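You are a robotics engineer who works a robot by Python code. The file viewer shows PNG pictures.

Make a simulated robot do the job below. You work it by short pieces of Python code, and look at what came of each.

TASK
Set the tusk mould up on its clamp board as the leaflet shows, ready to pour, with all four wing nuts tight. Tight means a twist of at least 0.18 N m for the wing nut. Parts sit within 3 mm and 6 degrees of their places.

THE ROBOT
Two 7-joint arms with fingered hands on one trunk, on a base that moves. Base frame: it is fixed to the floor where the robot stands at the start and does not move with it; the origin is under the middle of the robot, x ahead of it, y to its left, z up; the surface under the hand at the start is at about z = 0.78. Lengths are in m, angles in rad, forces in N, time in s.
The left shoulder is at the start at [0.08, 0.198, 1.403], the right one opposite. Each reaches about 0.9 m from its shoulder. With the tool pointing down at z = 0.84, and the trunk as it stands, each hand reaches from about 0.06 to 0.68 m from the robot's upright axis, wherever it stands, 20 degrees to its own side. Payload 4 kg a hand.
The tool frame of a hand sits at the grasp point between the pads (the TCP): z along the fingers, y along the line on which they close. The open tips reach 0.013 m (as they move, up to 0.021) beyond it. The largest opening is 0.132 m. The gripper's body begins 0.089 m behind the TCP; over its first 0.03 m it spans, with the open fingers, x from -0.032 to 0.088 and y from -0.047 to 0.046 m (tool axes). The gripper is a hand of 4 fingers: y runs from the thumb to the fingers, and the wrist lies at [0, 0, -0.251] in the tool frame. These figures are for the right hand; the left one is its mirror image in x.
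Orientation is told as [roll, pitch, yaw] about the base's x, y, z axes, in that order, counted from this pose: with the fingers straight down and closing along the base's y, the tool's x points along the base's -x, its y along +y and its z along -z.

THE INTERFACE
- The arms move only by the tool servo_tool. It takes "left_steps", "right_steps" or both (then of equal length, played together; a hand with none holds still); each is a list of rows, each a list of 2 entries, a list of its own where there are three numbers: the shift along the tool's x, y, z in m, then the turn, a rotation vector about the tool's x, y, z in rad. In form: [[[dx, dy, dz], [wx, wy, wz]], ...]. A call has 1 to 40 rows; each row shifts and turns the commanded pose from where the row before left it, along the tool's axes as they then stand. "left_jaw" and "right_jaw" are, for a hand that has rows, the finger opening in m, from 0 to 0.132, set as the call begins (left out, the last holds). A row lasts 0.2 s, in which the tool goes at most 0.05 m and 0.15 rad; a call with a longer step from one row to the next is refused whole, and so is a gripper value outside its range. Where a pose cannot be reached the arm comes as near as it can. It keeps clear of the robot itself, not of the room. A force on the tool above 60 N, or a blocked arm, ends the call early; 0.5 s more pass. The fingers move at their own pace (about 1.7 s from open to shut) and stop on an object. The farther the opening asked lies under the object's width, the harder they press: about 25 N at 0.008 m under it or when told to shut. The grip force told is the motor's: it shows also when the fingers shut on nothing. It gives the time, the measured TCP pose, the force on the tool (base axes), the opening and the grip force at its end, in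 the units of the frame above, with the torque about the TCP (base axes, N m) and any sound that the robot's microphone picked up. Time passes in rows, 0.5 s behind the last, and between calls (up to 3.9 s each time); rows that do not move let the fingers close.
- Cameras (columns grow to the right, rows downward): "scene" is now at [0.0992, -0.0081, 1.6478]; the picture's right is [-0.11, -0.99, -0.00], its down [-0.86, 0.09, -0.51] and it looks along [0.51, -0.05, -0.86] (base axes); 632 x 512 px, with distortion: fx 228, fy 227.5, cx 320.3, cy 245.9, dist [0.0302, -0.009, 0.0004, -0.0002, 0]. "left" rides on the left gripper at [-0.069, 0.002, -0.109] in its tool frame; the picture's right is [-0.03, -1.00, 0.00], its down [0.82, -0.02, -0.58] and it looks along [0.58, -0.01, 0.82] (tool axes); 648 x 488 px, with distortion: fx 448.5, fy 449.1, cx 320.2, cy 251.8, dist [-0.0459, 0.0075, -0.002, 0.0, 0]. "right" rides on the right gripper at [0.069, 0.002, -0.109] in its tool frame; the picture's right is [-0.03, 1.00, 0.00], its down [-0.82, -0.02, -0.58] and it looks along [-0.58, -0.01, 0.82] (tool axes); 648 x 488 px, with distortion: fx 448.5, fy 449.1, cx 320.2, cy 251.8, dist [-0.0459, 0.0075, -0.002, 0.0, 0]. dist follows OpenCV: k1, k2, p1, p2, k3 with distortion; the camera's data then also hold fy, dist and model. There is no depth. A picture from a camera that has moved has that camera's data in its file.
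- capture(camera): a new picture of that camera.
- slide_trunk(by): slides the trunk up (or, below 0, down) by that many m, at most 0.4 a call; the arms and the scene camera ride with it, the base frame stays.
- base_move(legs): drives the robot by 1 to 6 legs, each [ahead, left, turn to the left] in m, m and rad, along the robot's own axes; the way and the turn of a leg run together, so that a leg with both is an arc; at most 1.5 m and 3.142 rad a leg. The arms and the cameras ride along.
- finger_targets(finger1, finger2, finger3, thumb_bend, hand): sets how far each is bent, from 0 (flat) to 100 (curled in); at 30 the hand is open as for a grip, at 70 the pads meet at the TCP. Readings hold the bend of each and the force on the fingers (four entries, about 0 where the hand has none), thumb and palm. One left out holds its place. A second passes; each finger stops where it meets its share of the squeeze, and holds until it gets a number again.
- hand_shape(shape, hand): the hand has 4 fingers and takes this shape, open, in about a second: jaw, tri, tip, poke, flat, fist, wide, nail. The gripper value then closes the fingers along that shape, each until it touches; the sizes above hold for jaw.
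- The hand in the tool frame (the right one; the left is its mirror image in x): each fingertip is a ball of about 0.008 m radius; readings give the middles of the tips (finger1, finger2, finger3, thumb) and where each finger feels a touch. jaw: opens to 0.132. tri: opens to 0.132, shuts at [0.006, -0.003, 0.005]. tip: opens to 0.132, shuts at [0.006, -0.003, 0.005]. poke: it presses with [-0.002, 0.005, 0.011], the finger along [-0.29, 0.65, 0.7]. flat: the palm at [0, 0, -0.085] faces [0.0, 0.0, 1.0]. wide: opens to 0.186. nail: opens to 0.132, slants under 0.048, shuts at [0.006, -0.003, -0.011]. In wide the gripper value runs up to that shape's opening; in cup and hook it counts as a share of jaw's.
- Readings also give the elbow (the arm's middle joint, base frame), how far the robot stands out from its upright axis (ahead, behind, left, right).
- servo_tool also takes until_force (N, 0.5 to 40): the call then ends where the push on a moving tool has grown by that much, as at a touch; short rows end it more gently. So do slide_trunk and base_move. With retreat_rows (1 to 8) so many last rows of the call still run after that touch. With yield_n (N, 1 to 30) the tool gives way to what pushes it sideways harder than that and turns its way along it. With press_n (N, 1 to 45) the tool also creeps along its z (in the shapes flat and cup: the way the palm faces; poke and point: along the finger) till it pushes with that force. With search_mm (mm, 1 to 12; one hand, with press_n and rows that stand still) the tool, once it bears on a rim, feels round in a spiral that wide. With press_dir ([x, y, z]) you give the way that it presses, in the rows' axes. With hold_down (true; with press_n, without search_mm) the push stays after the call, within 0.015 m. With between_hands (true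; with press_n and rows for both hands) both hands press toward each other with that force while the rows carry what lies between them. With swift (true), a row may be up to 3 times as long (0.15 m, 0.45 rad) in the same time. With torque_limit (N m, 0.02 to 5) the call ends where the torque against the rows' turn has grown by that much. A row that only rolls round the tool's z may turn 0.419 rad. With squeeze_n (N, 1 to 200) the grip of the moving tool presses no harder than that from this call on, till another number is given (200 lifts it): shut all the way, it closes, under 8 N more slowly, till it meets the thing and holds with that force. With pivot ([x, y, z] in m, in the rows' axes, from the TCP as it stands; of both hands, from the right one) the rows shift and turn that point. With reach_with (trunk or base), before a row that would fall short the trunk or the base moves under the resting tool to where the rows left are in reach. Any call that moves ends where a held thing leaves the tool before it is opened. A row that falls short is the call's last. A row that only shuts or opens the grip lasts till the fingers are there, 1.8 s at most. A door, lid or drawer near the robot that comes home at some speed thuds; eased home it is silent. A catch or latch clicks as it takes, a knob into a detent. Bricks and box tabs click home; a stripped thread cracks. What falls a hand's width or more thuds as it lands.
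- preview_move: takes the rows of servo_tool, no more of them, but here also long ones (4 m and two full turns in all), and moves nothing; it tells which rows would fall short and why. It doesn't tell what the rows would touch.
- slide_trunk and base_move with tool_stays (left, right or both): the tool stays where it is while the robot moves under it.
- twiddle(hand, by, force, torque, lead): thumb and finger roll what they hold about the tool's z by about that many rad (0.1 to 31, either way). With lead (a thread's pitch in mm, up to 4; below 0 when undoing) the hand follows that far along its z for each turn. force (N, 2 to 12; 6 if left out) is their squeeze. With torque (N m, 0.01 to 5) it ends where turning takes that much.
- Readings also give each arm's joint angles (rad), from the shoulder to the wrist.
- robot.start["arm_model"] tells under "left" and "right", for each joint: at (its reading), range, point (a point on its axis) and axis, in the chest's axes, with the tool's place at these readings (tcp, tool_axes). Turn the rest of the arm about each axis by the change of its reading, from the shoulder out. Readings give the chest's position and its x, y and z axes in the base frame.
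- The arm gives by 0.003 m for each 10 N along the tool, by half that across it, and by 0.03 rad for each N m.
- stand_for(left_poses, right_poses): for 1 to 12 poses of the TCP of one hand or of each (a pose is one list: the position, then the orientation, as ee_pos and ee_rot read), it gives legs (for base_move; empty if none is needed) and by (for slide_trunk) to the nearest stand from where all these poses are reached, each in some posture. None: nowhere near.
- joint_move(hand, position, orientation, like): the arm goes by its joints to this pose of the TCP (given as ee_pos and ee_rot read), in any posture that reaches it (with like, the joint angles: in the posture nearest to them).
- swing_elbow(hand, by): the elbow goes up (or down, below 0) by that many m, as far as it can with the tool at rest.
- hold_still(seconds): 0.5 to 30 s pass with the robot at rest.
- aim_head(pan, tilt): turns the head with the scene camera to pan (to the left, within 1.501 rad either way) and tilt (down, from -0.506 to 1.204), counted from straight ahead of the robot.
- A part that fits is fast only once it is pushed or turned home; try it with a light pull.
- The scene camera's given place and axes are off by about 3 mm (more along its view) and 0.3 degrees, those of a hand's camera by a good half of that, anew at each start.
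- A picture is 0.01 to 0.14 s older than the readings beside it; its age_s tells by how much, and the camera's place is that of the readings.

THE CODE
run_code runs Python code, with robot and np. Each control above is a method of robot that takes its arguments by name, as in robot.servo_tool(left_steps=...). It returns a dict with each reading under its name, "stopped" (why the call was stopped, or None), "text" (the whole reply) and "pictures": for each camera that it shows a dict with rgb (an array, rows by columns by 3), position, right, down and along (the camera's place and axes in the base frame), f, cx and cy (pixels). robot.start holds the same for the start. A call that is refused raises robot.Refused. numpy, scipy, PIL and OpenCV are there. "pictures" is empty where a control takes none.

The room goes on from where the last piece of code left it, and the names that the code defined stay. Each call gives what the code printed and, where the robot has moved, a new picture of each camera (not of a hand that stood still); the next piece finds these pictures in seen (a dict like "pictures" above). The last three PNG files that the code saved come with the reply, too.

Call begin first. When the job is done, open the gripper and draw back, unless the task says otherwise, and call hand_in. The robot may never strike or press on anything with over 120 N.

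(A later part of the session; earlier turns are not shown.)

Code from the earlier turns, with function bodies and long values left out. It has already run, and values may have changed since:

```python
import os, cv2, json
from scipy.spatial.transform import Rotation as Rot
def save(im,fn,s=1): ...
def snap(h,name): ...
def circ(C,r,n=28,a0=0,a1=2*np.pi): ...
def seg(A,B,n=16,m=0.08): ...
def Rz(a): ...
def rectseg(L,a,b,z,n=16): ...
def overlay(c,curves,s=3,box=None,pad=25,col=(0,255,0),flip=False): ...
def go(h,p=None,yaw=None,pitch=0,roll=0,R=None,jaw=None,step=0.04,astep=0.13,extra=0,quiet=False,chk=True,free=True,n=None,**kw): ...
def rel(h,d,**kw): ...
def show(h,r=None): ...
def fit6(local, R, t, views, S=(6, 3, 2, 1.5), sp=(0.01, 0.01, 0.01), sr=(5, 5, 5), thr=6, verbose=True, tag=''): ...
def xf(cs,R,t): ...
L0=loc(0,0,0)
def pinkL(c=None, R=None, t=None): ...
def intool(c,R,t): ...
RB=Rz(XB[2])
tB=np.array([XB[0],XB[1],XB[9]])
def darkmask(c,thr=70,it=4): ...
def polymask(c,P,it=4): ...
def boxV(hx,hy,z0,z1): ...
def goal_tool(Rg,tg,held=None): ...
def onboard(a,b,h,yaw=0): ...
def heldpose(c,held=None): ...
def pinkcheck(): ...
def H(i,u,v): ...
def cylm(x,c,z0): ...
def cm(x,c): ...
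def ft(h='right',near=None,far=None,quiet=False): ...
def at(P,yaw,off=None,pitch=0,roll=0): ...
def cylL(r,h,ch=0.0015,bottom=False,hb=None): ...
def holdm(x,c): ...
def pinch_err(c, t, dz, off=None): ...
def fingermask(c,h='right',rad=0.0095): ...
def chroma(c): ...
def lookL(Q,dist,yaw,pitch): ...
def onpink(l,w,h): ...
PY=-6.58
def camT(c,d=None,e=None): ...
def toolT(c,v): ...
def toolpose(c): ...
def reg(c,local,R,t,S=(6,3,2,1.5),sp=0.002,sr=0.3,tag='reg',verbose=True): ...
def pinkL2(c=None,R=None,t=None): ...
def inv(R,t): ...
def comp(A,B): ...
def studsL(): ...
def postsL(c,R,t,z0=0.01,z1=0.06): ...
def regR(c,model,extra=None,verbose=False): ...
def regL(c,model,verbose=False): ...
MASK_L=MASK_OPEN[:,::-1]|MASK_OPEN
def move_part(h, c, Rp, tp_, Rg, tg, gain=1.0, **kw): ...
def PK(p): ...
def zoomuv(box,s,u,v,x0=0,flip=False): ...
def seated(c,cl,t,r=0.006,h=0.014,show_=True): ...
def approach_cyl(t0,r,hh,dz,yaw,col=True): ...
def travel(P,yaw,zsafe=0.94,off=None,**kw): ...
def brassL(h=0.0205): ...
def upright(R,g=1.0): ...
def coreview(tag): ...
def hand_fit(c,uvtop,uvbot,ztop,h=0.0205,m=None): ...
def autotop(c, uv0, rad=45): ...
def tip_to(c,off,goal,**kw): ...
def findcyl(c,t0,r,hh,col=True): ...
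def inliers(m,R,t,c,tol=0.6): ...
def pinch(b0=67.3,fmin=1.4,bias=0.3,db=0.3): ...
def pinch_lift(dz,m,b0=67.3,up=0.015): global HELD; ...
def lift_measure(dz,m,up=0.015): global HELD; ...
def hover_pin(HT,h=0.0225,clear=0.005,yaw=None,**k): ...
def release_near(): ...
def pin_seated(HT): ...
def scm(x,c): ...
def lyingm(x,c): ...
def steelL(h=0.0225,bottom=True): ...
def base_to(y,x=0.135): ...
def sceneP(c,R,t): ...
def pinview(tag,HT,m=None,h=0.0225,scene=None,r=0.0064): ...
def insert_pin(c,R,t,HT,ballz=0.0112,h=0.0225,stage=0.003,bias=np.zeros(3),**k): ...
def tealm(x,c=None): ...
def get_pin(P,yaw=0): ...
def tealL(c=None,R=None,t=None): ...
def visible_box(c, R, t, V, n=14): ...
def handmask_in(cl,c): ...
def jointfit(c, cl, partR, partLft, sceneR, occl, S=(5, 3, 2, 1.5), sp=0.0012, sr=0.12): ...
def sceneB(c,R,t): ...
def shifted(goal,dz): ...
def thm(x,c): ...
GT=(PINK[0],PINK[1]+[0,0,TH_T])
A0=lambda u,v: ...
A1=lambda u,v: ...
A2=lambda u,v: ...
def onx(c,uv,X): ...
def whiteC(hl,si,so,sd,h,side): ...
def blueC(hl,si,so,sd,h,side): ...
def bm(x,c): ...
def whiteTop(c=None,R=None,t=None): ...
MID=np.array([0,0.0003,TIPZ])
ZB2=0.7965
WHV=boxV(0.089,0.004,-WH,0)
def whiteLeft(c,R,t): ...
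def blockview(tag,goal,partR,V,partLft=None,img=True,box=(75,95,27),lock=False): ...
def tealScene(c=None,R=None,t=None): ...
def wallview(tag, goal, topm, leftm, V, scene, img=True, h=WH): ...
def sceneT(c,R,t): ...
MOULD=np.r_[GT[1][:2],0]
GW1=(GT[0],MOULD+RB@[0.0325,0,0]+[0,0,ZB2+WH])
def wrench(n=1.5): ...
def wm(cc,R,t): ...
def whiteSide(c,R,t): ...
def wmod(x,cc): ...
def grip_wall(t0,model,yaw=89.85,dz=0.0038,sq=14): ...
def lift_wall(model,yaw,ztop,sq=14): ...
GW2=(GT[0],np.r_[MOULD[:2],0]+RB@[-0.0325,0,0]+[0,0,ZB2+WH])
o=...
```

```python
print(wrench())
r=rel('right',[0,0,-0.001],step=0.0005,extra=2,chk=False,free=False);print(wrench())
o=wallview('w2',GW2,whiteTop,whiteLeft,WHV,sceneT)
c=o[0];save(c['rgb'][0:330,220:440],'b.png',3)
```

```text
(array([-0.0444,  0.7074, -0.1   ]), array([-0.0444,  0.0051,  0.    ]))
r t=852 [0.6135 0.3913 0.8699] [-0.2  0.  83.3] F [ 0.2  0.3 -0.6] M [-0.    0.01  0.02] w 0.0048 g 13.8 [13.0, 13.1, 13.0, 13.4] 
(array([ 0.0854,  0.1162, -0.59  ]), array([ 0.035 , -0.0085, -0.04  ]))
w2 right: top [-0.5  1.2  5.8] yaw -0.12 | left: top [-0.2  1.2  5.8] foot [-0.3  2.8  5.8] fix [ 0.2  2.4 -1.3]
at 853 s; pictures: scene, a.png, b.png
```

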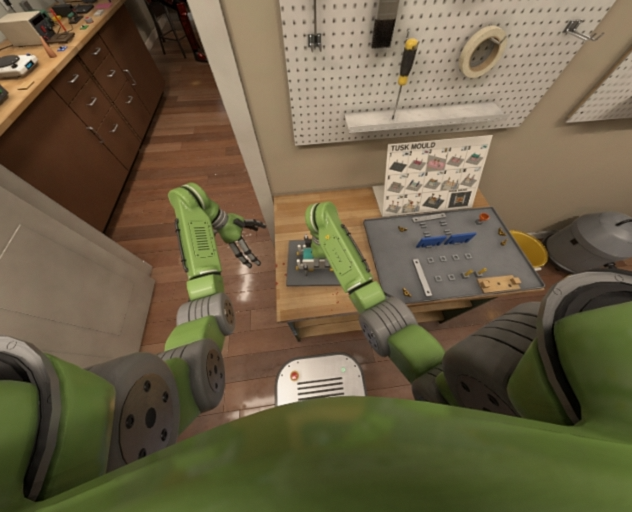

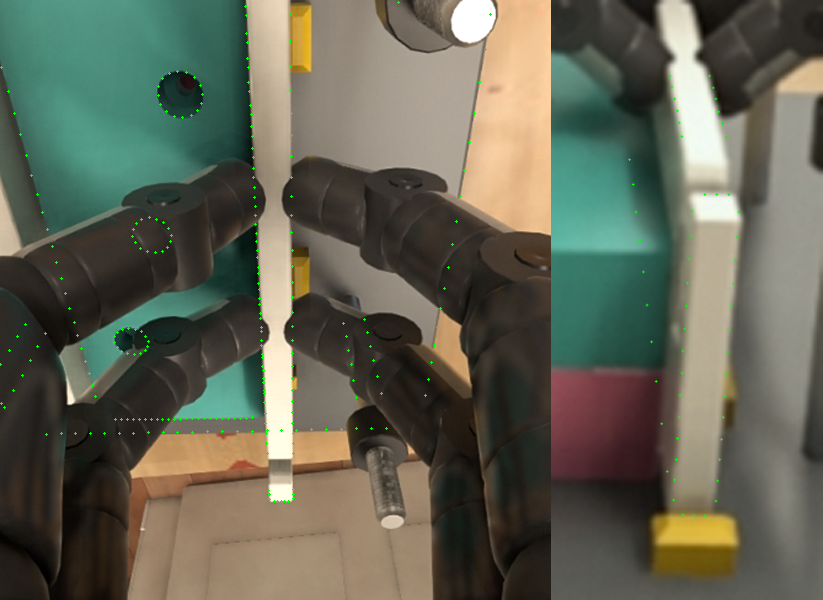

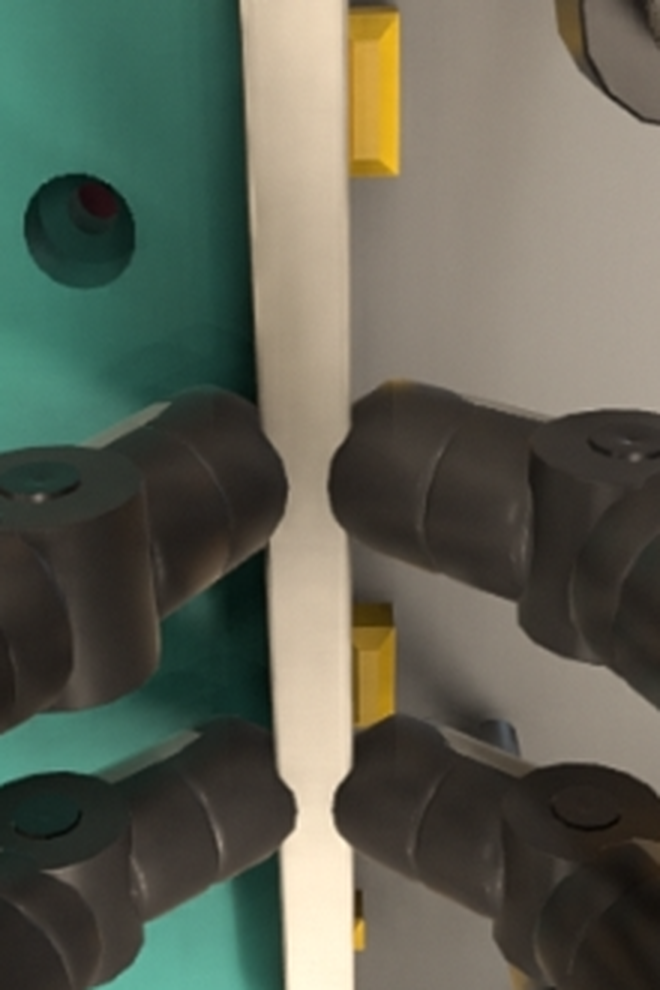

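```python
r=rel('right',[0,0,-0.005],step=0.0015,extra=2,until_force=3,chk=False,free=False)
o=wallview('w2',GW2,whiteTop,whiteLeft,WHV,sceneT,img=False)
if (RB.T@(o[1][1]-GW2[1]))[2]<0.003:
    go('right',jaw=0.02,extra=4,free=False);rel('right',[0,0,0.03],step=0.01,extra=1,until_force=4)
    rel('right',[0,0,0.07],step=0.025,quiet=True)
    go('right',[0.625,0.39,0.975],PY,jaw=0.13,extra=3)
    c=snap('right','k');c=regR(c,sceneT,extra=polymask(c,WHV@GW1[0].T+GW1[1],3)|polymask(c,WHV@GW2[0].T+GW2[1],3),verbose=True)
    cl=regL(snap('left','L'),sceneB)
    save(overlay(c,xf(whiteSide(c,*GW1),*GW1)+xf(whiteSide(c,*GW2),*GW2),3,pad=30),'a.png')
    save(overlay(cl,xf(whiteLeft(cl,*GW1),*GW1)+xf(whiteLeft(cl,*GW2),*GW2),5,pad=30,flip=True),'b.png')
```

```text
r t=855 [0.613  0.3909 0.8671] [-0.2  0.  83.3] F [ 0.6 -0.2 -0.3] M [ 0.   -0.02  0.02] w 0.0048 g 13.9 [13.1, 12.4, 12.1, 13.5] 
w2 right: top [-0.6  1.   2.1] yaw -0.06 | left: top [-0.5  0.9  2.1] foot [-0.5  2.3  2.1] fix [ 0.1  2.6 -0.1]
r t=857 [0.6128 0.3907 0.8667] [-0.2  0.  83.3] F [ 0.1 -0.8 -0.5] M [0.   0.03 0.  ] w 0.0209 g 0.0 [0.0, 0.0, 0.1, 0.1] 
r t=858 [0.6123 0.3911 0.8974] [-0.2  0.  83.3] F [ 0.6 -0.4 -0.8] M [0.03 0.02 0.  ] w 0.0209 g 0.0 [0.0, 0.1, 0.0, 0.1] 
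r t=863 [0.6261 0.391  0.9746] [ 0.3 -0.1 -6.3] F [0.6 0.5 0. ] M [ 0.04 -0.    0.02] w 0.1304 g 0.1 [0.1, 0.0, 0.0, 0.1] 
reg t [0.6465 0.3873 0.7948] rpy [ 0.44 -0.18 -6.08] n 144 inl 127 med 0.17
at 863 s; pictures: scene, right, a.png, b.png
```

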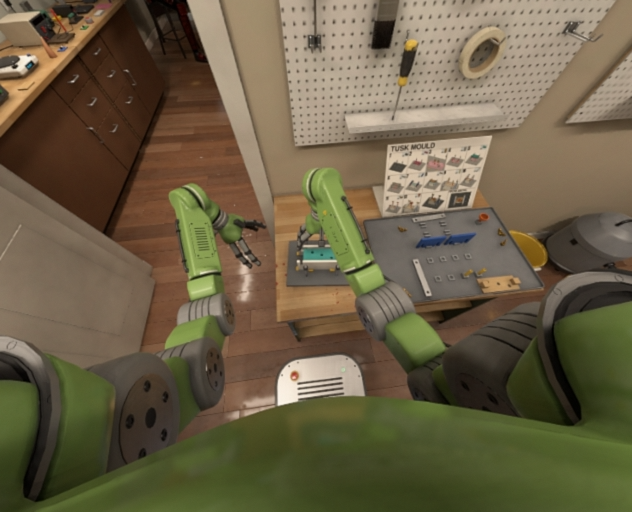

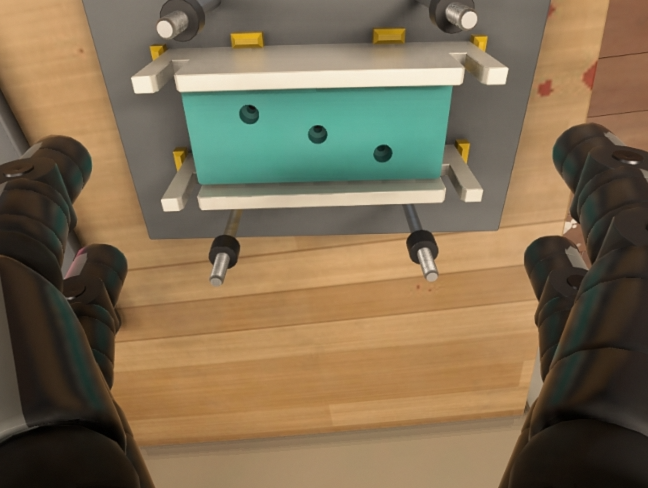

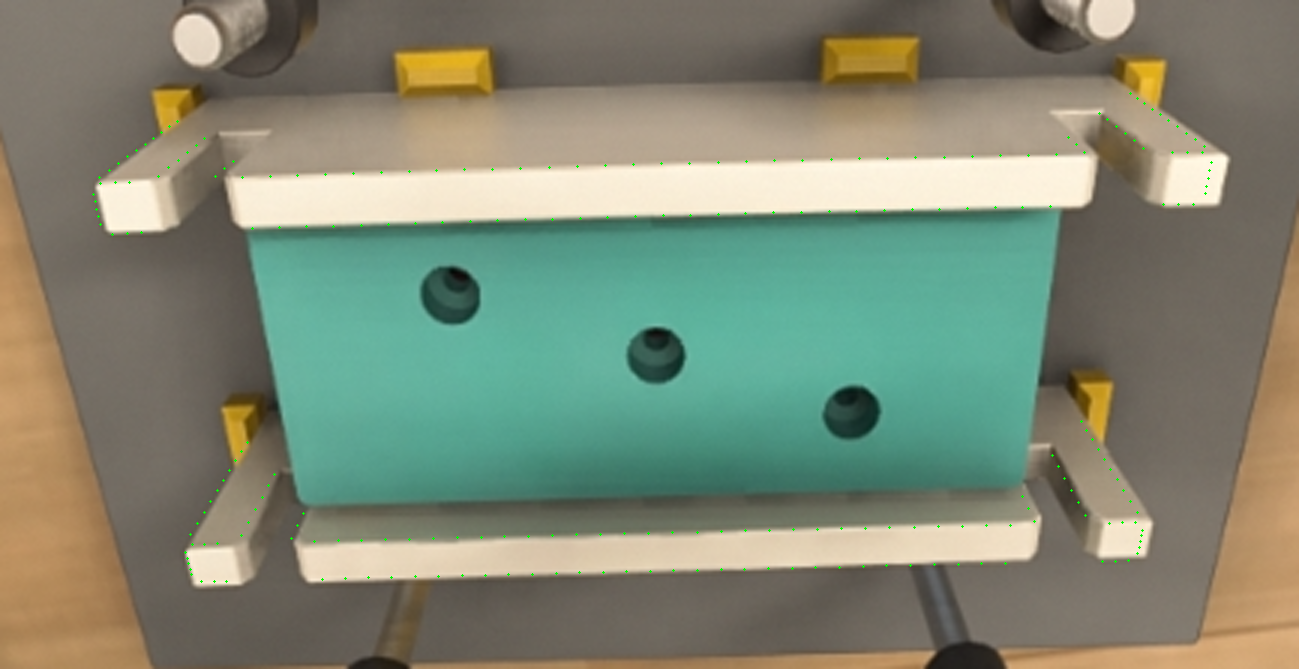

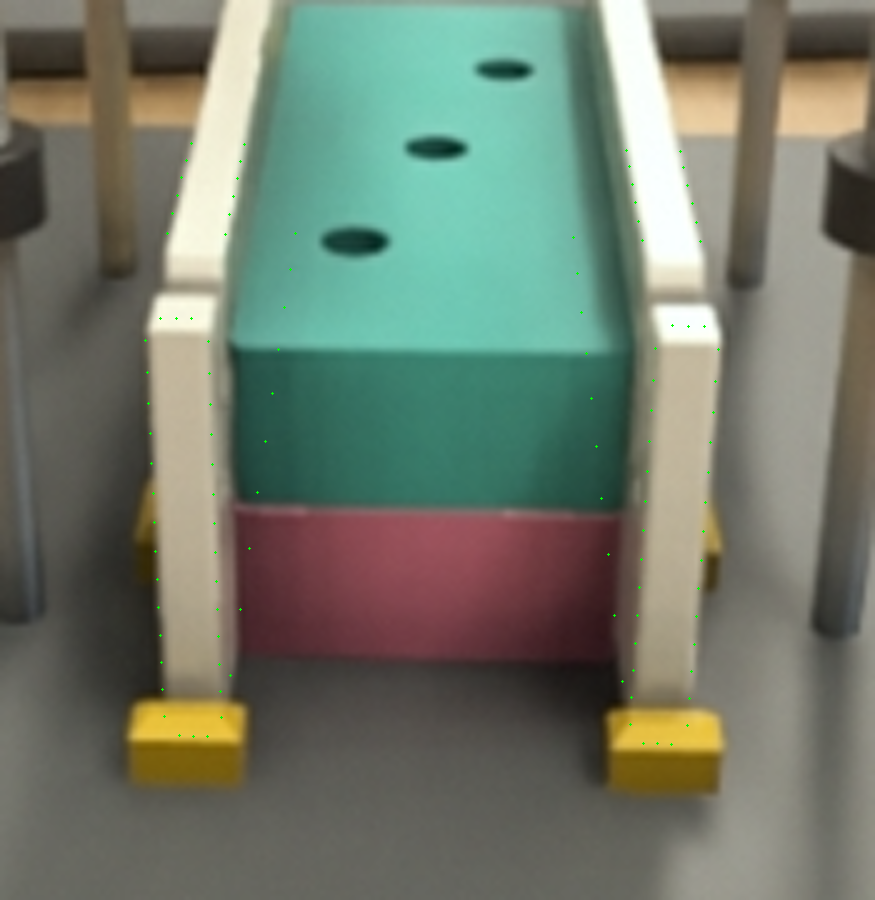

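```python
def blueTop(c=None,R=None,t=None):
    return [seg([-0.05,y,0],[0.05,y,0],26,0.02) for y in (0.004,-0.004)]+[seg([s*0.05,-0.004,0],[s*0.05,0.004,0],5,0.2) for s in (1,-1)]
BLV=np.array([[x,y,z] for x in (-0.05,0.05) for y in (-0.004,0.004) for z in (0,-0.066)])
go('right',[0.64,0.33,0.98],40,jaw=0.03,quiet=True)
base_to(0.18)
t0=np.array([0.6681,-0.0627,0.8495])
travel(t0+[0,0,0.02],89.85,zsafe=0.96,off=MID);show('right')
c=snap('right','w');c['mask']=fingermask(c);R,t=fit6(blueTop,Rz(89.85),t0,[c],S=(12,8,4,2),sp=(0.002,0.002,0.000005),sr=(0.001,0.001,0.5),thr=5)
save(overlay(c,xf(blueTop(),R,t),2,box=[0,0,648,488]),'a.png')
```

```text
base (array([0.1332, 0.1801]), np.float64(-0.03639552411359215))  [0.6686 0.612  0.9294]
r t=874 [ 0.6681 -0.0619  0.8775] [ 0.2  0.1 89.8] F [-0.6 -0.4 -0.4] M [0.02 0.01 0.02] w 0.0292 g 0.1 [0.1, 0.0, 0.0, 0.0] 
 t [ 0.668  -0.0615  0.8495] rpy [ 0.    0.   89.88] n 62 inl 52 med 0.10
at 874 s; pictures: scene, right, a.png
```

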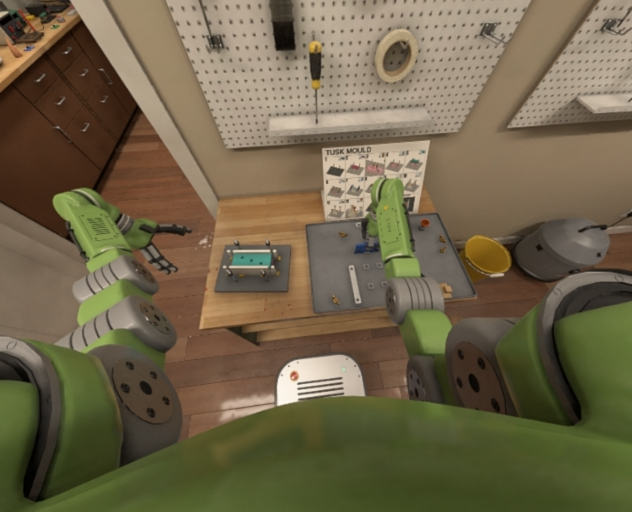

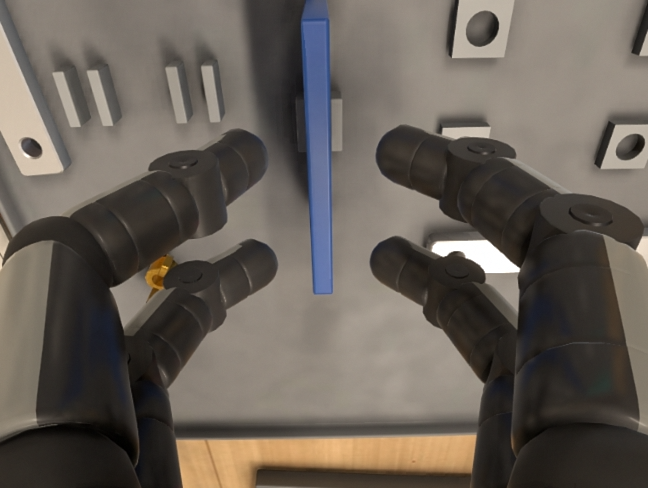

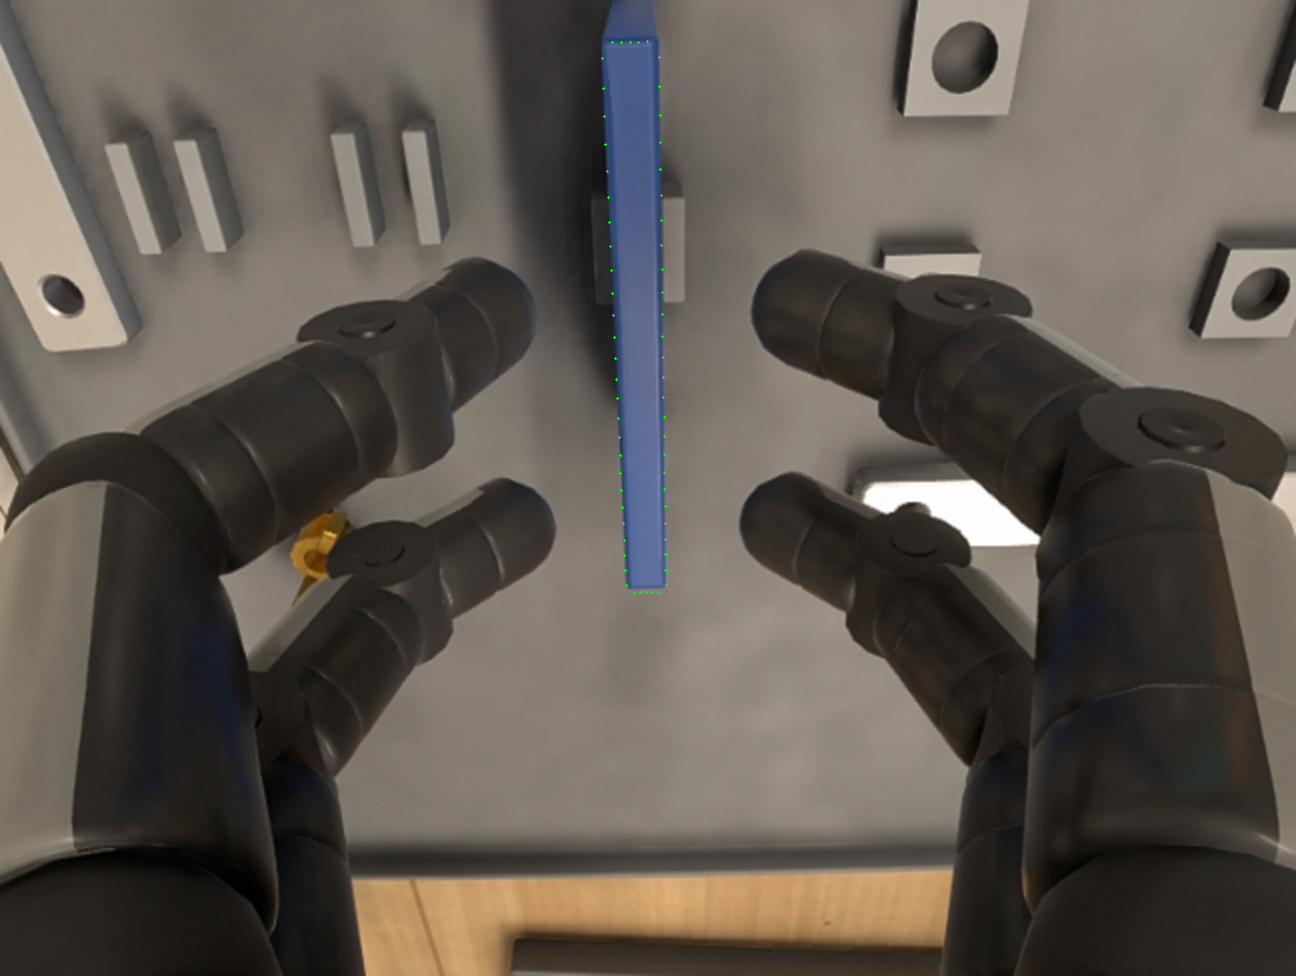

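```python
def blueTop(c=None,R=None,t=None):
    return [seg([-0.05,y,0],[0.05,y,0],26,0.02) for y in (0.004,-0.004)]+[seg([0.0498,-0.004,0],[0.0498,0.004,0],7,0.2)]
t[1]=-0.0627
c,R,t=grip_wall(t,blueTop,89.85,dz=0.0042)
c,R,t=lift_wall(blueTop,89.85,0.8495);HELD=intool(c,R,t);print(HELD[1])
save(overlay(c,xf(blueTop(),R,t),2,box=[0,0,648,488]),'a.png')
```

```text
t [ 0.668  -0.0624  0.8495] rpy [ 0.   -0.   89.87] n 59 inl 54 med 0.08
err [  0.9751  -0.8977 -24.6817]
err [ 0.5251 -1.97    2.0037] yaw -0.044215351995809574
err [-0.3674 -0.6658  0.9946] yaw -0.05201258507961512
err [-1.2016  2.011  -1.3848] yaw -0.049030233770768795
r t=880 [ 0.6699 -0.0648  0.8535] [ 0.2  0.1 89.8] F [ 0.1 -0.8 -0.4] M [ 0.03  0.02 -0.01] w 0.0044 g 14.3 [12.1, 13.0, 12.4, 12.6] 
[[0.0175, 0.009, 0.0048], [-0.0181, 0.0071, 0.0048], [-0.0175, -0.0097, 0.0051], [0.0184, -0.0097, 0.0049]]
top rel tcp -0.003883754389179317
r t=884 [ 0.6684 -0.0639  0.9793] [ 0.1  0.1 89.8] F [ 0.7 -0.9 -0.8] M [-0.01 -0.02 -0.03] w 0.0046 g 14.2 [12.2, 12.8, 12.4, 12.6] 
 t [ 0.6682 -0.0595  0.9758] rpy [ 0.   -0.   87.86] n 44 inl 41 med 0.10
[-0.0034 -0.0007  0.0039]
at 884 s; pictures: scene, right, a.png
```

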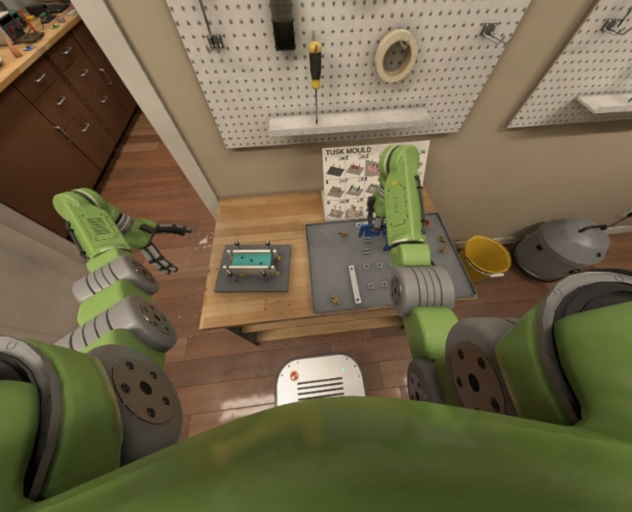

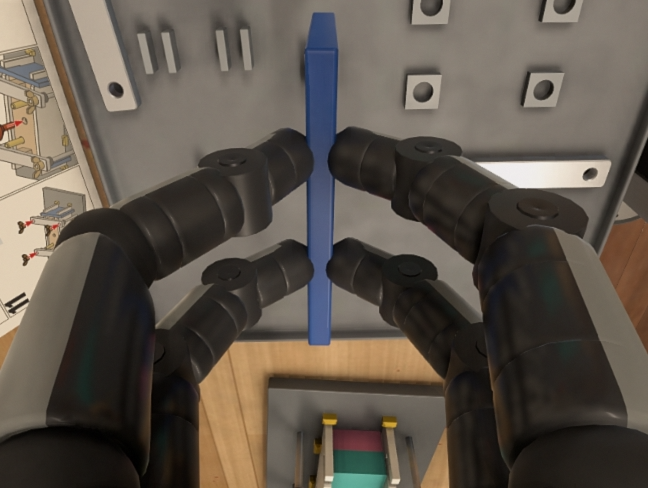

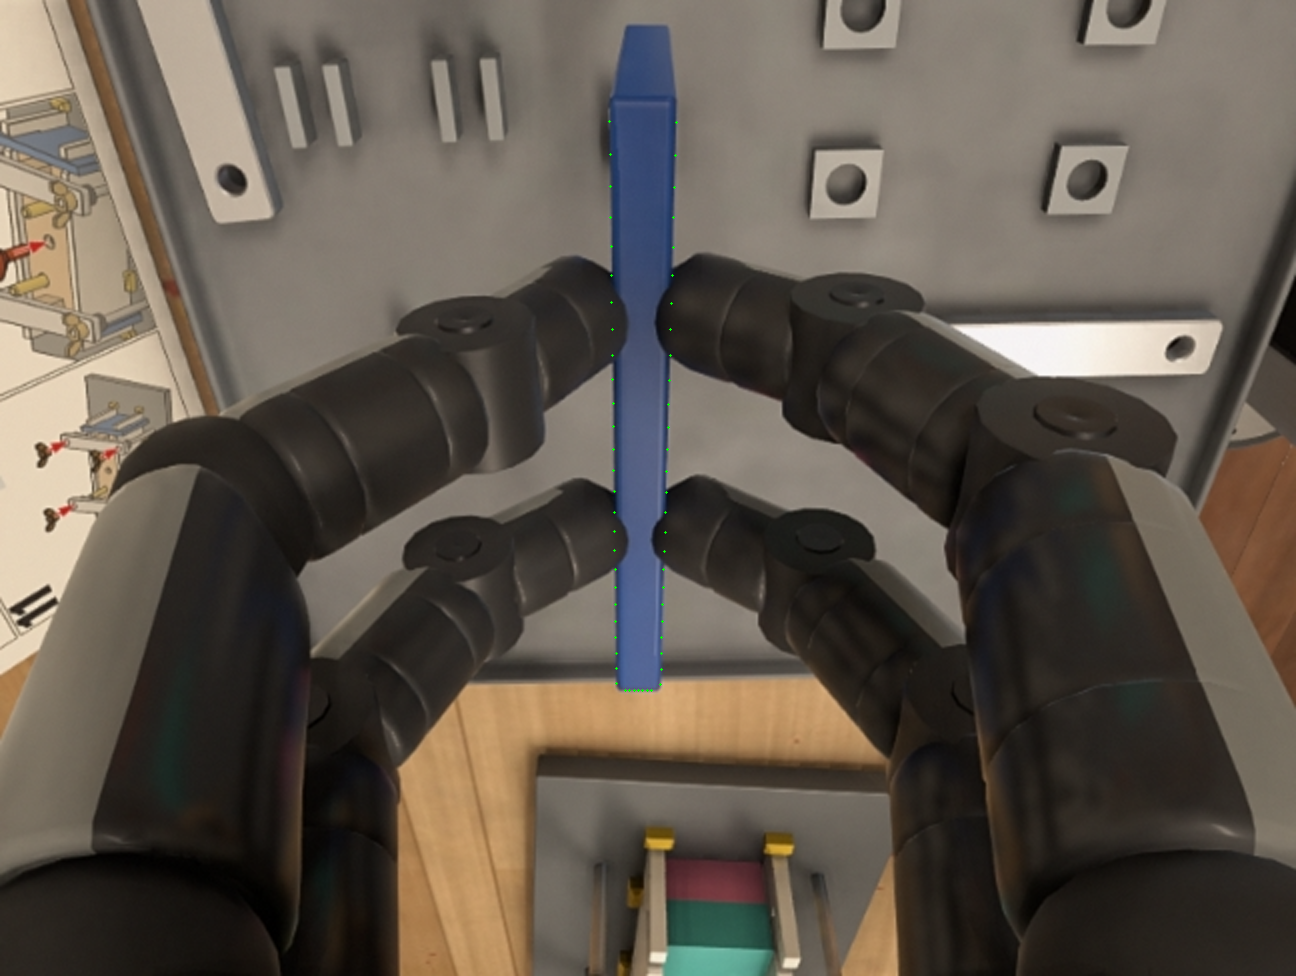

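```python
def blueR(c=None,R=None,t=None):
    return blueTop()+[seg([-0.05,y,-0.003],[-0.05,y,-0.063],8,0.05) for y in (0.0038,-0.0038)]+[seg([-0.0498,-0.003,-0.066],[-0.0498,0.003,-0.066],5,0.1)]
R,t=fit6(blueR,R,t,[c],S=(6,4,2),sp=(0.001,0.001,0.001),sr=(1,1,1),thr=5);print(intool(c,R,t)[1]);HELD=intool(c,R,t)
save(overlay(c,xf(blueR(),R,t),3,box=[220,0,420,380]),'b.png')
RBL=Rz(PY) # wall x along +a
GB1=(RBL,np.r_[MOULD[:2],0]+RB@[0,-0.0743,0]+[0,0,ZB2+0.066]);GB2=(RBL,np.r_[MOULD[:2],0]+RB@[0,0.0747,0]+[0,0,ZB2+0.066]);print(GB1[1],GB2[1],RB)
go('right',[0.65,-0.03,1.0],45,step=0.02,quiet=True)
base_to(0.44)
Rt,tt=goal_tool(GB1[0],GB1[1]+[0,0,0.12]);go('right',tt,R=Rt,step=0.02,extra=2)
rel('right',[0,0,-0.04],step=0.012,extra=2,quiet=True)
c=snap('right','k');cl=regL(snap('left','L'),sceneB)
save(np.hstack([c['rgb'],cl['rgb'][::-1,::-1]]),'a.png',1.3)
```

```text
t [ 0.6682 -0.0601  0.9764] rpy [ 0.77  0.   87.84] n 65 inl 61 med 0.08
[-0.0028 -0.0007  0.0033]
[0.6375 0.3137 0.8625] [0.6541 0.4617 0.8625] [[ 0.9938  0.1112  0.    ]
 [-0.1112  0.9938 -0.    ]
 [-0.      0.      1.    ]]
base (array([0.1362, 0.4426]), np.float64(0.25008337345181814))  [0.6686 0.6165 0.9299]
r t=895 [0.6351 0.3155 0.9858] [-0.7  0.1 -4.5] F [-0.4 -0.2 -0.2] M [ 0.   -0.01  0.02] w 0.0041 g 14.2 [12.5, 12.6, 12.3, 12.9]
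at 896 s; pictures: scene, right, left, b.png, a.png
```

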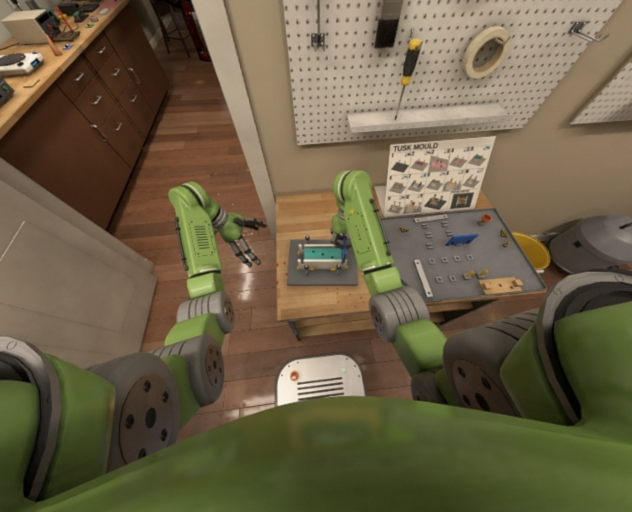

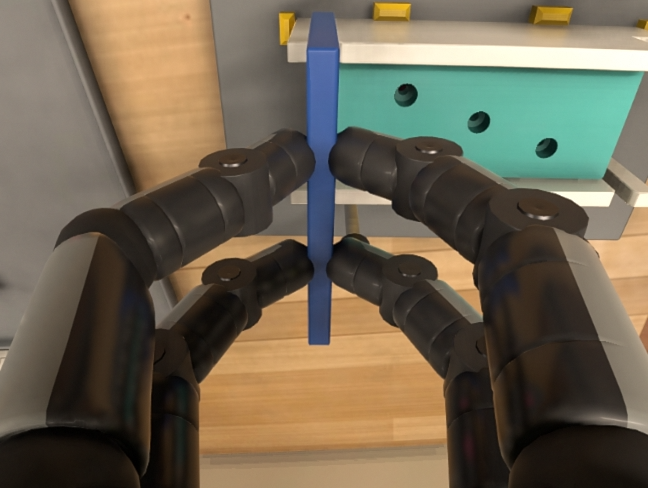

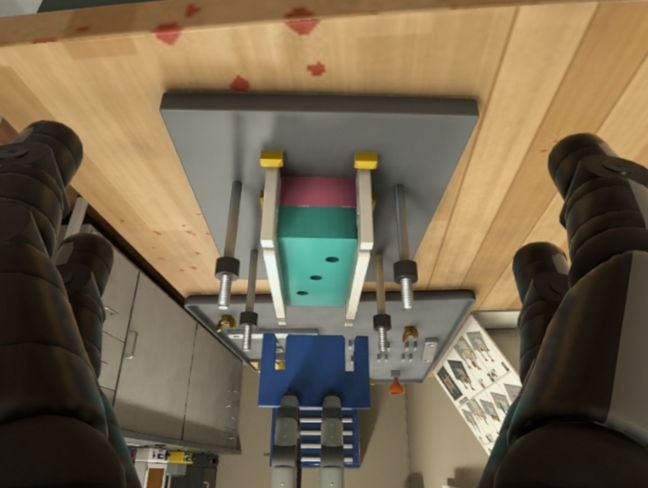

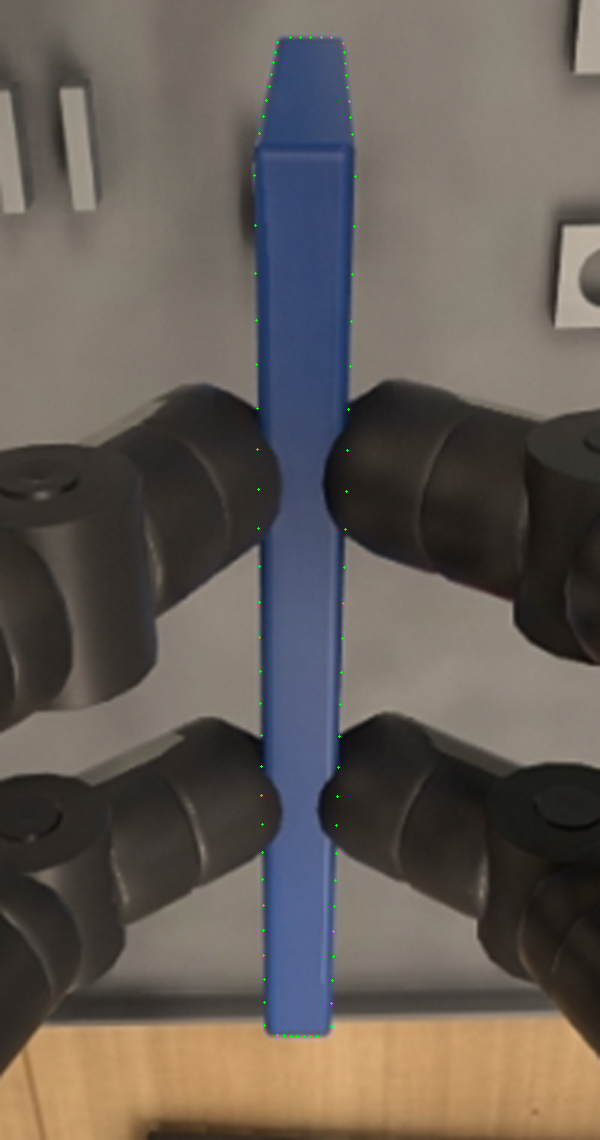

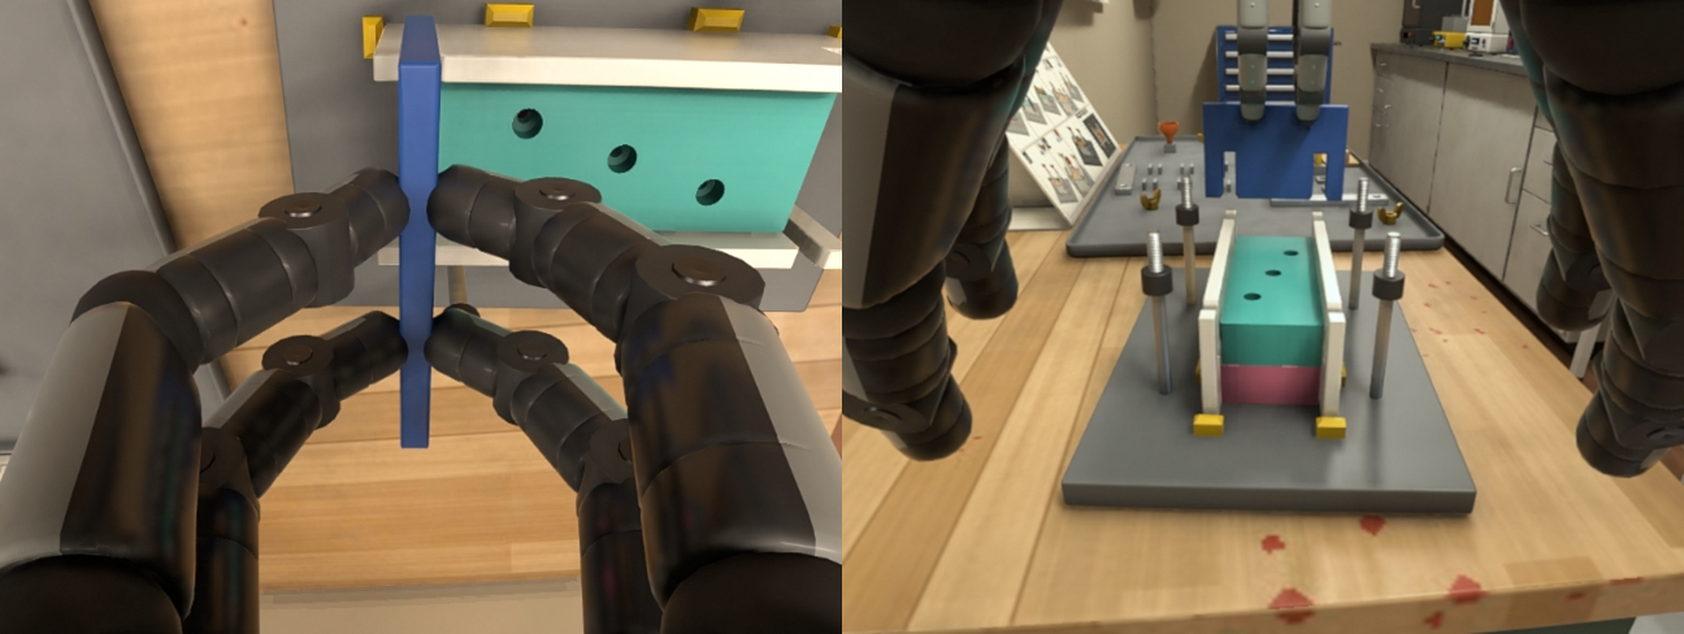

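```python
W1=(GW1[0],GW1[1]+RB@[0,0.001,0]);W2=(GW2[0],GW2[1]+RB@[0,0.001,0])
toB=lambda cs,Rt: xf(cs,*comp(inv(RB,tB),Rt))
def holesL(r=0.0052): return [circ([x,y,0],r) for x,y in ((0.036,-0.012),(0,0),(-0.036,0.012))]
```

```text
at 896 s; pictures: none, as the robot has not moved
```

```python
def wtop(): return [seg([-0.066,y,0],[0.066,y,0],22,0.02) for y in (0.004,-0.004)]
def sceneW(c,R,t):
    cs=toB([circ([s*0.036,-s*0.012,0],0.0052,20) for s in (1,0,-1)],GT)+toB(wtop(),W1)+toB(wtop(),W2)+rectseg(L0,0.1,0.135,0,24)
    return cs+toB([seg([s*0.07,-0.016,0],[s*0.07,0.026,0],8) for s in (1,-1)],GT)
def sceneWL(c,R,t):
    return sceneB(c,R,t)+toB([seg([-0.06,y,0],[0.06,y,0],10) for y in (0.004,-0.004)]+[seg([0.0895,y,-0.003],[0.0895,y,-0.05],8) for y in (0.004,-0.004)],W1)+toB([seg([-0.06,y,0],[0.06,y,0],10) for y in (0.004,-0.004)]+[seg([0.0895,y,-0.003],[0.0895,y,-0.05],8) for y in (0.004,-0.004)],W2)
def blueL(c,R,t): return blueC(0.05,0.0275,0.0375,0.033,0.066,1)+[seg([-0.024,0.004,-0.066],[0.024,0.004,-0.066],8)]
def blueview(goal,img=True,occl=None):
    global HELD
    c=snap('right','k4');c['mask']=fingermask(c,rad=0.008)
    R,t=fit6(blueR,*heldpose(c),[c],S=(3,2),sp=(0.0007,0.0007,0.0003),sr=(1,0.3,1),thr=5,verbose=False);hp=intool(c,R,t)
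    c=regR(c,sceneW,extra=polymask(c,BLV@R.T+t,3));R,t=heldpose(c,hp)
    cl=snap('left','L1');cl['mask']=MASK_L|polymask(cl,BLV@R.T+t,2);reg(cl,sceneWL,RB,tB,S=(8,4,2,1.5),sp=0.003,sr=0.4,verbose=False)
    cl['mask']=MASK_L|handmask_in(cl,c)
    if occl is not None: cl['mask']|=polymask(cl,occl,1)
    Rl,tl=fit6(blueL,R,t,[cl],S=(5,3,2),sp=(0.001,0.0001,0.001),sr=(0.01,1,0.01),thr=5,verbose=False)
    Rg,tg=goal;f=lambda p:(RB.T@p*1000).round(1);h=0.066
    print('right: top',f(t-tg),'foot',f(t+R@[0,0,-h]-tg+[0,0,h]),'rot',(RB.T@np.degrees(Rot.from_matrix(R@Rg.T).as_rotvec())).round(2),'| left: top',f(tl-tg),'foot',f(tl+Rl@[0,0,-h]-tg+[0,0,h]),'hp',(hp[1]*1000).round(1))
    if img:
        b=overlay(cl,xf(blueL(cl,Rl,tl),Rl,tl),4,pad=30,flip=True);b=cv2.resize(b,(int(b.shape[1]*600/b.shape[0]),600))
        a=overlay(c,xf(sceneW(c,RB,tB),RB,tB)+xf(blueR(),R,t),1.6,box=[100,0,548,376])[:600];save(np.hstack([a,b[:a.shape[0]]]),'a.png')
    return c,(R,t),(Rl,tl)
o=blueview(GB1)
```

```text
right: top [ 0.5  1.1 81.6] foot [ 0.2  0.  81.6] rot [-0.91  0.21 -0.21] | left: top [ 0.2  1.  80.5] foot [ 0.6  0.1 80.5] hp [-2.5 -0.5  3.3]
at 896 s; pictures: a.png
```

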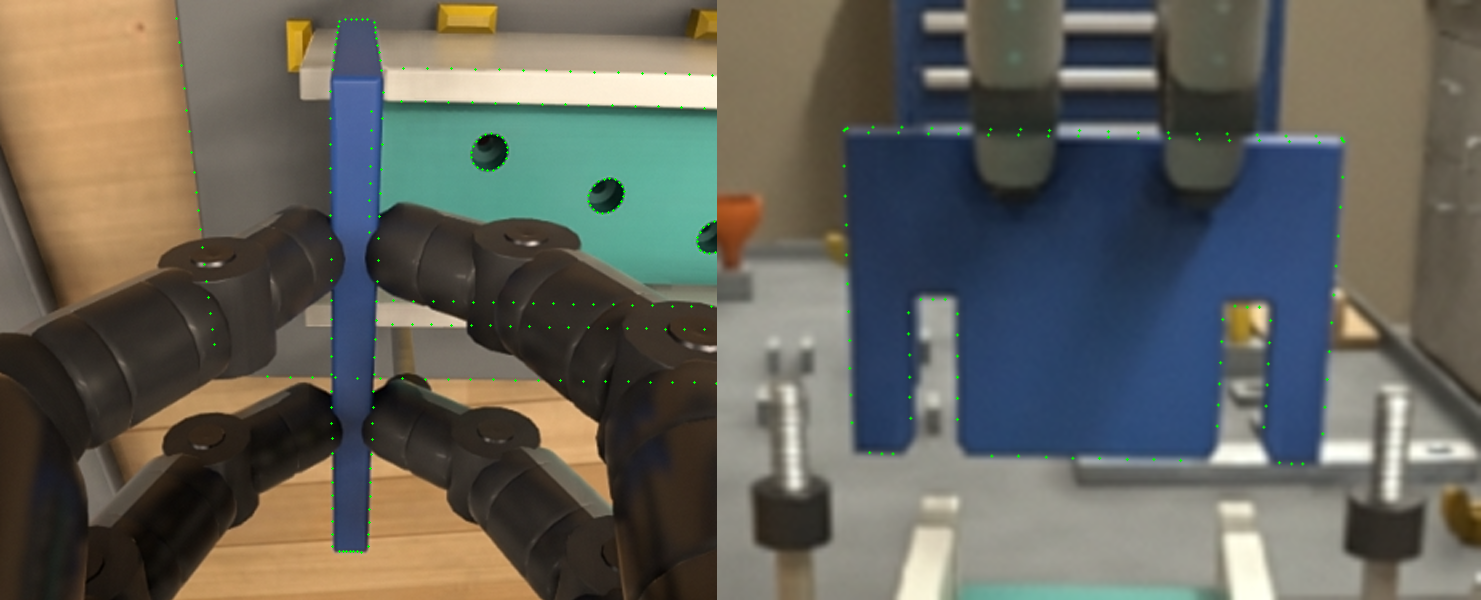

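```python
def bluemove(o,goal,off,gain=1.0,rot=True,**kw):
    c,(R,t),(Rl,tl)=o;t=t+RB@((RB.T@(tl-t))*[0.5,0,0.5])
    Rg=goal[0] if rot else R
    return move_part('right',c,R,t,Rg,goal[1]+RB@np.array(off),gain,**kw)
bluemove(o,GB1,[0,-0.001,0.060],step=0.005,until_force=3)
o=blueview(GB1)
```

```text
right: top [-1.  -1.1 61.1] foot [-0.8 -1.  61.1] rot [ 0.04 -0.09 -0.2 ] | left: top [-1.1 -1.1 60. ] foot [-0.4 -1.  60. ] hp [-2.6 -0.5  3.4]
at 898 s; pictures: scene, right, a.png
```

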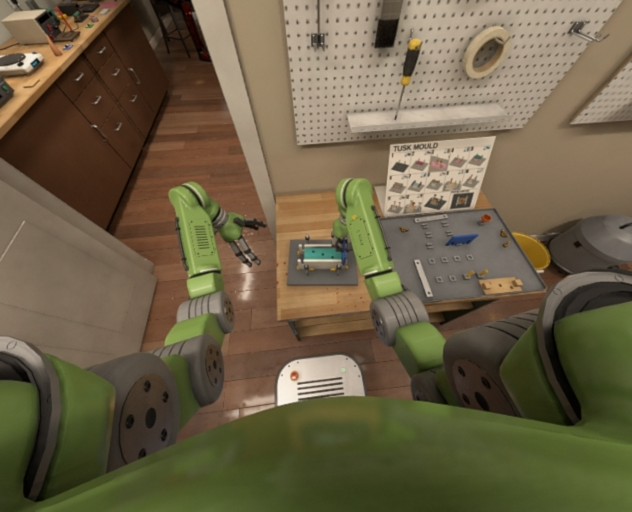

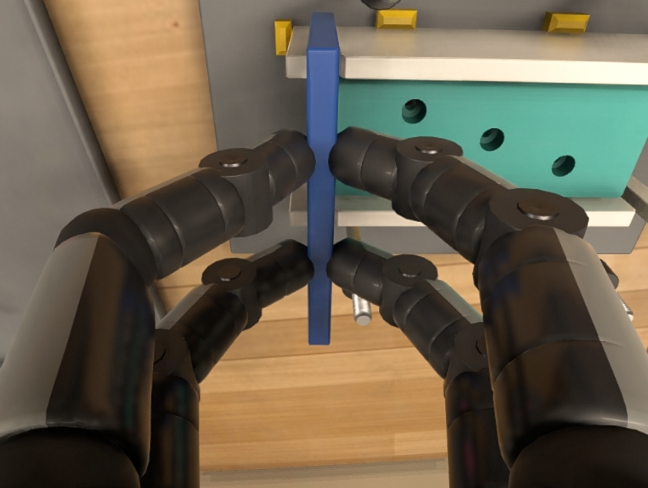

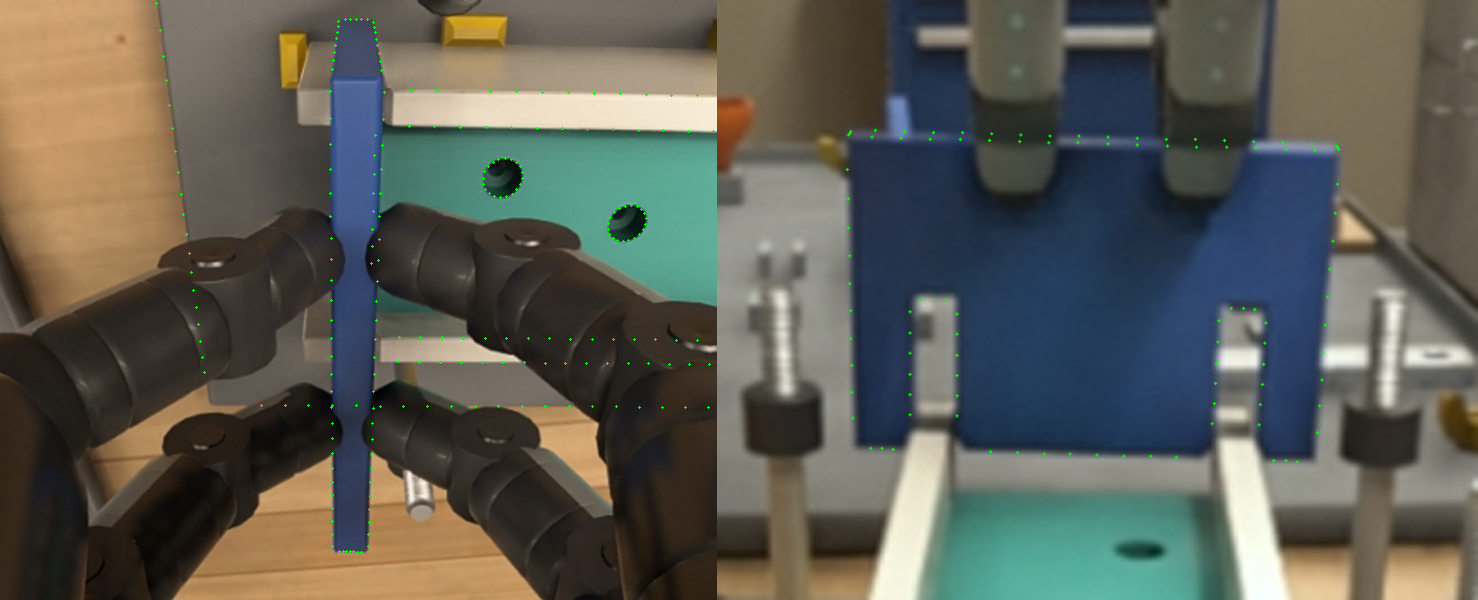

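```python
OCC=np.vstack([WHV@W1[0].T+W1[1],WHV@W2[0].T+W2[1]])
MOV=np.array([[x,y,z] for x in (-0.07,0.07) for y in (-0.037,0.037) for z in (0,-0.05)])@GT[0].T+GT[1]
for off in ([0,-0.0008,0.048],[0,-0.0002,0.038],[0,0,0.031],[0,0,0.024]):
    r=bluemove(o,GB1,off,rot=False,step=0.002,until_force=3,chk=False,quiet=False,free=False)
    o=blueview(GB1,occl=MOV)
    if r['stopped']: break
```

```text
r t=900 [0.6354 0.3118 0.9132] [ 0.3 -0.3 -4.4] F [ 0.3  0.9 -1.3] M [-0.    0.01  0.01] w 0.0045 g 13.7 [13.4, 12.9, 12.4, 13.9] 
right: top [-0.6 -2.2 48.1] foot [-0.1 -2.2 48.1] rot [-0.01 -0.46 -0.3 ] | left: top [-0.5 -2.2 46.9] foot [ 0.4 -2.2 46.9] hp [-2.6 -0.5  3.4]
r t=901 [0.6346 0.3151 0.9039] [ 0.2 -0.4 -4.4] F [ 0.1  0.2 -1.3] M [-0.04  0.    0.04] w 0.0045 g 14.2 [13.2, 12.9, 12.2, 14.2] 
right: top [-0.7  0.4 38.9] foot [-0.3 -0.3 38.9] rot [-0.65 -0.4  -0.13] | left: top [-0.5  0.5 37.8] foot [ 0.1 -0.3 37.8] hp [-2.5 -0.5  3.4]
r t=903 [0.6347 0.3134 0.8966] [ 0.3 -0.4 -4.4] F [ 1.5  0.1 -1.1] M [-0.02 -0.03  0.  ] w 0.0045 g 13.9 [13.2, 13.2, 11.9, 14.1] 
right: top [-0.5 -0.  32.6] foot [-0.1 -0.  32.6] rot [ 0.01 -0.39 -0.09] | left: top [-0.3 -0.  31.4] foot [ 0.1 -0.  31.4] hp [-2.6 -0.5  3.4]
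r t=904 [0.6358 0.3133 0.8904] [ 0.3 -0.4 -4.4] F [-0.2  1.3 -0.2] M [-0.01  0.01  0.03] w 0.0045 g 13.6 [13.5, 13.5, 12.0, 14.2] 
right: top [-0.1 -0.2 24.9] foot [ 0.3 -0.1 24.9] rot [ 0.03 -0.43 -0.09] | left: top [ 0.3 -0.1 23.6] foot [ 0.8 -0.1 23.6] hp [-2.5 -0.4  3.3]
at 904 s; pictures: scene, right, a.png
```

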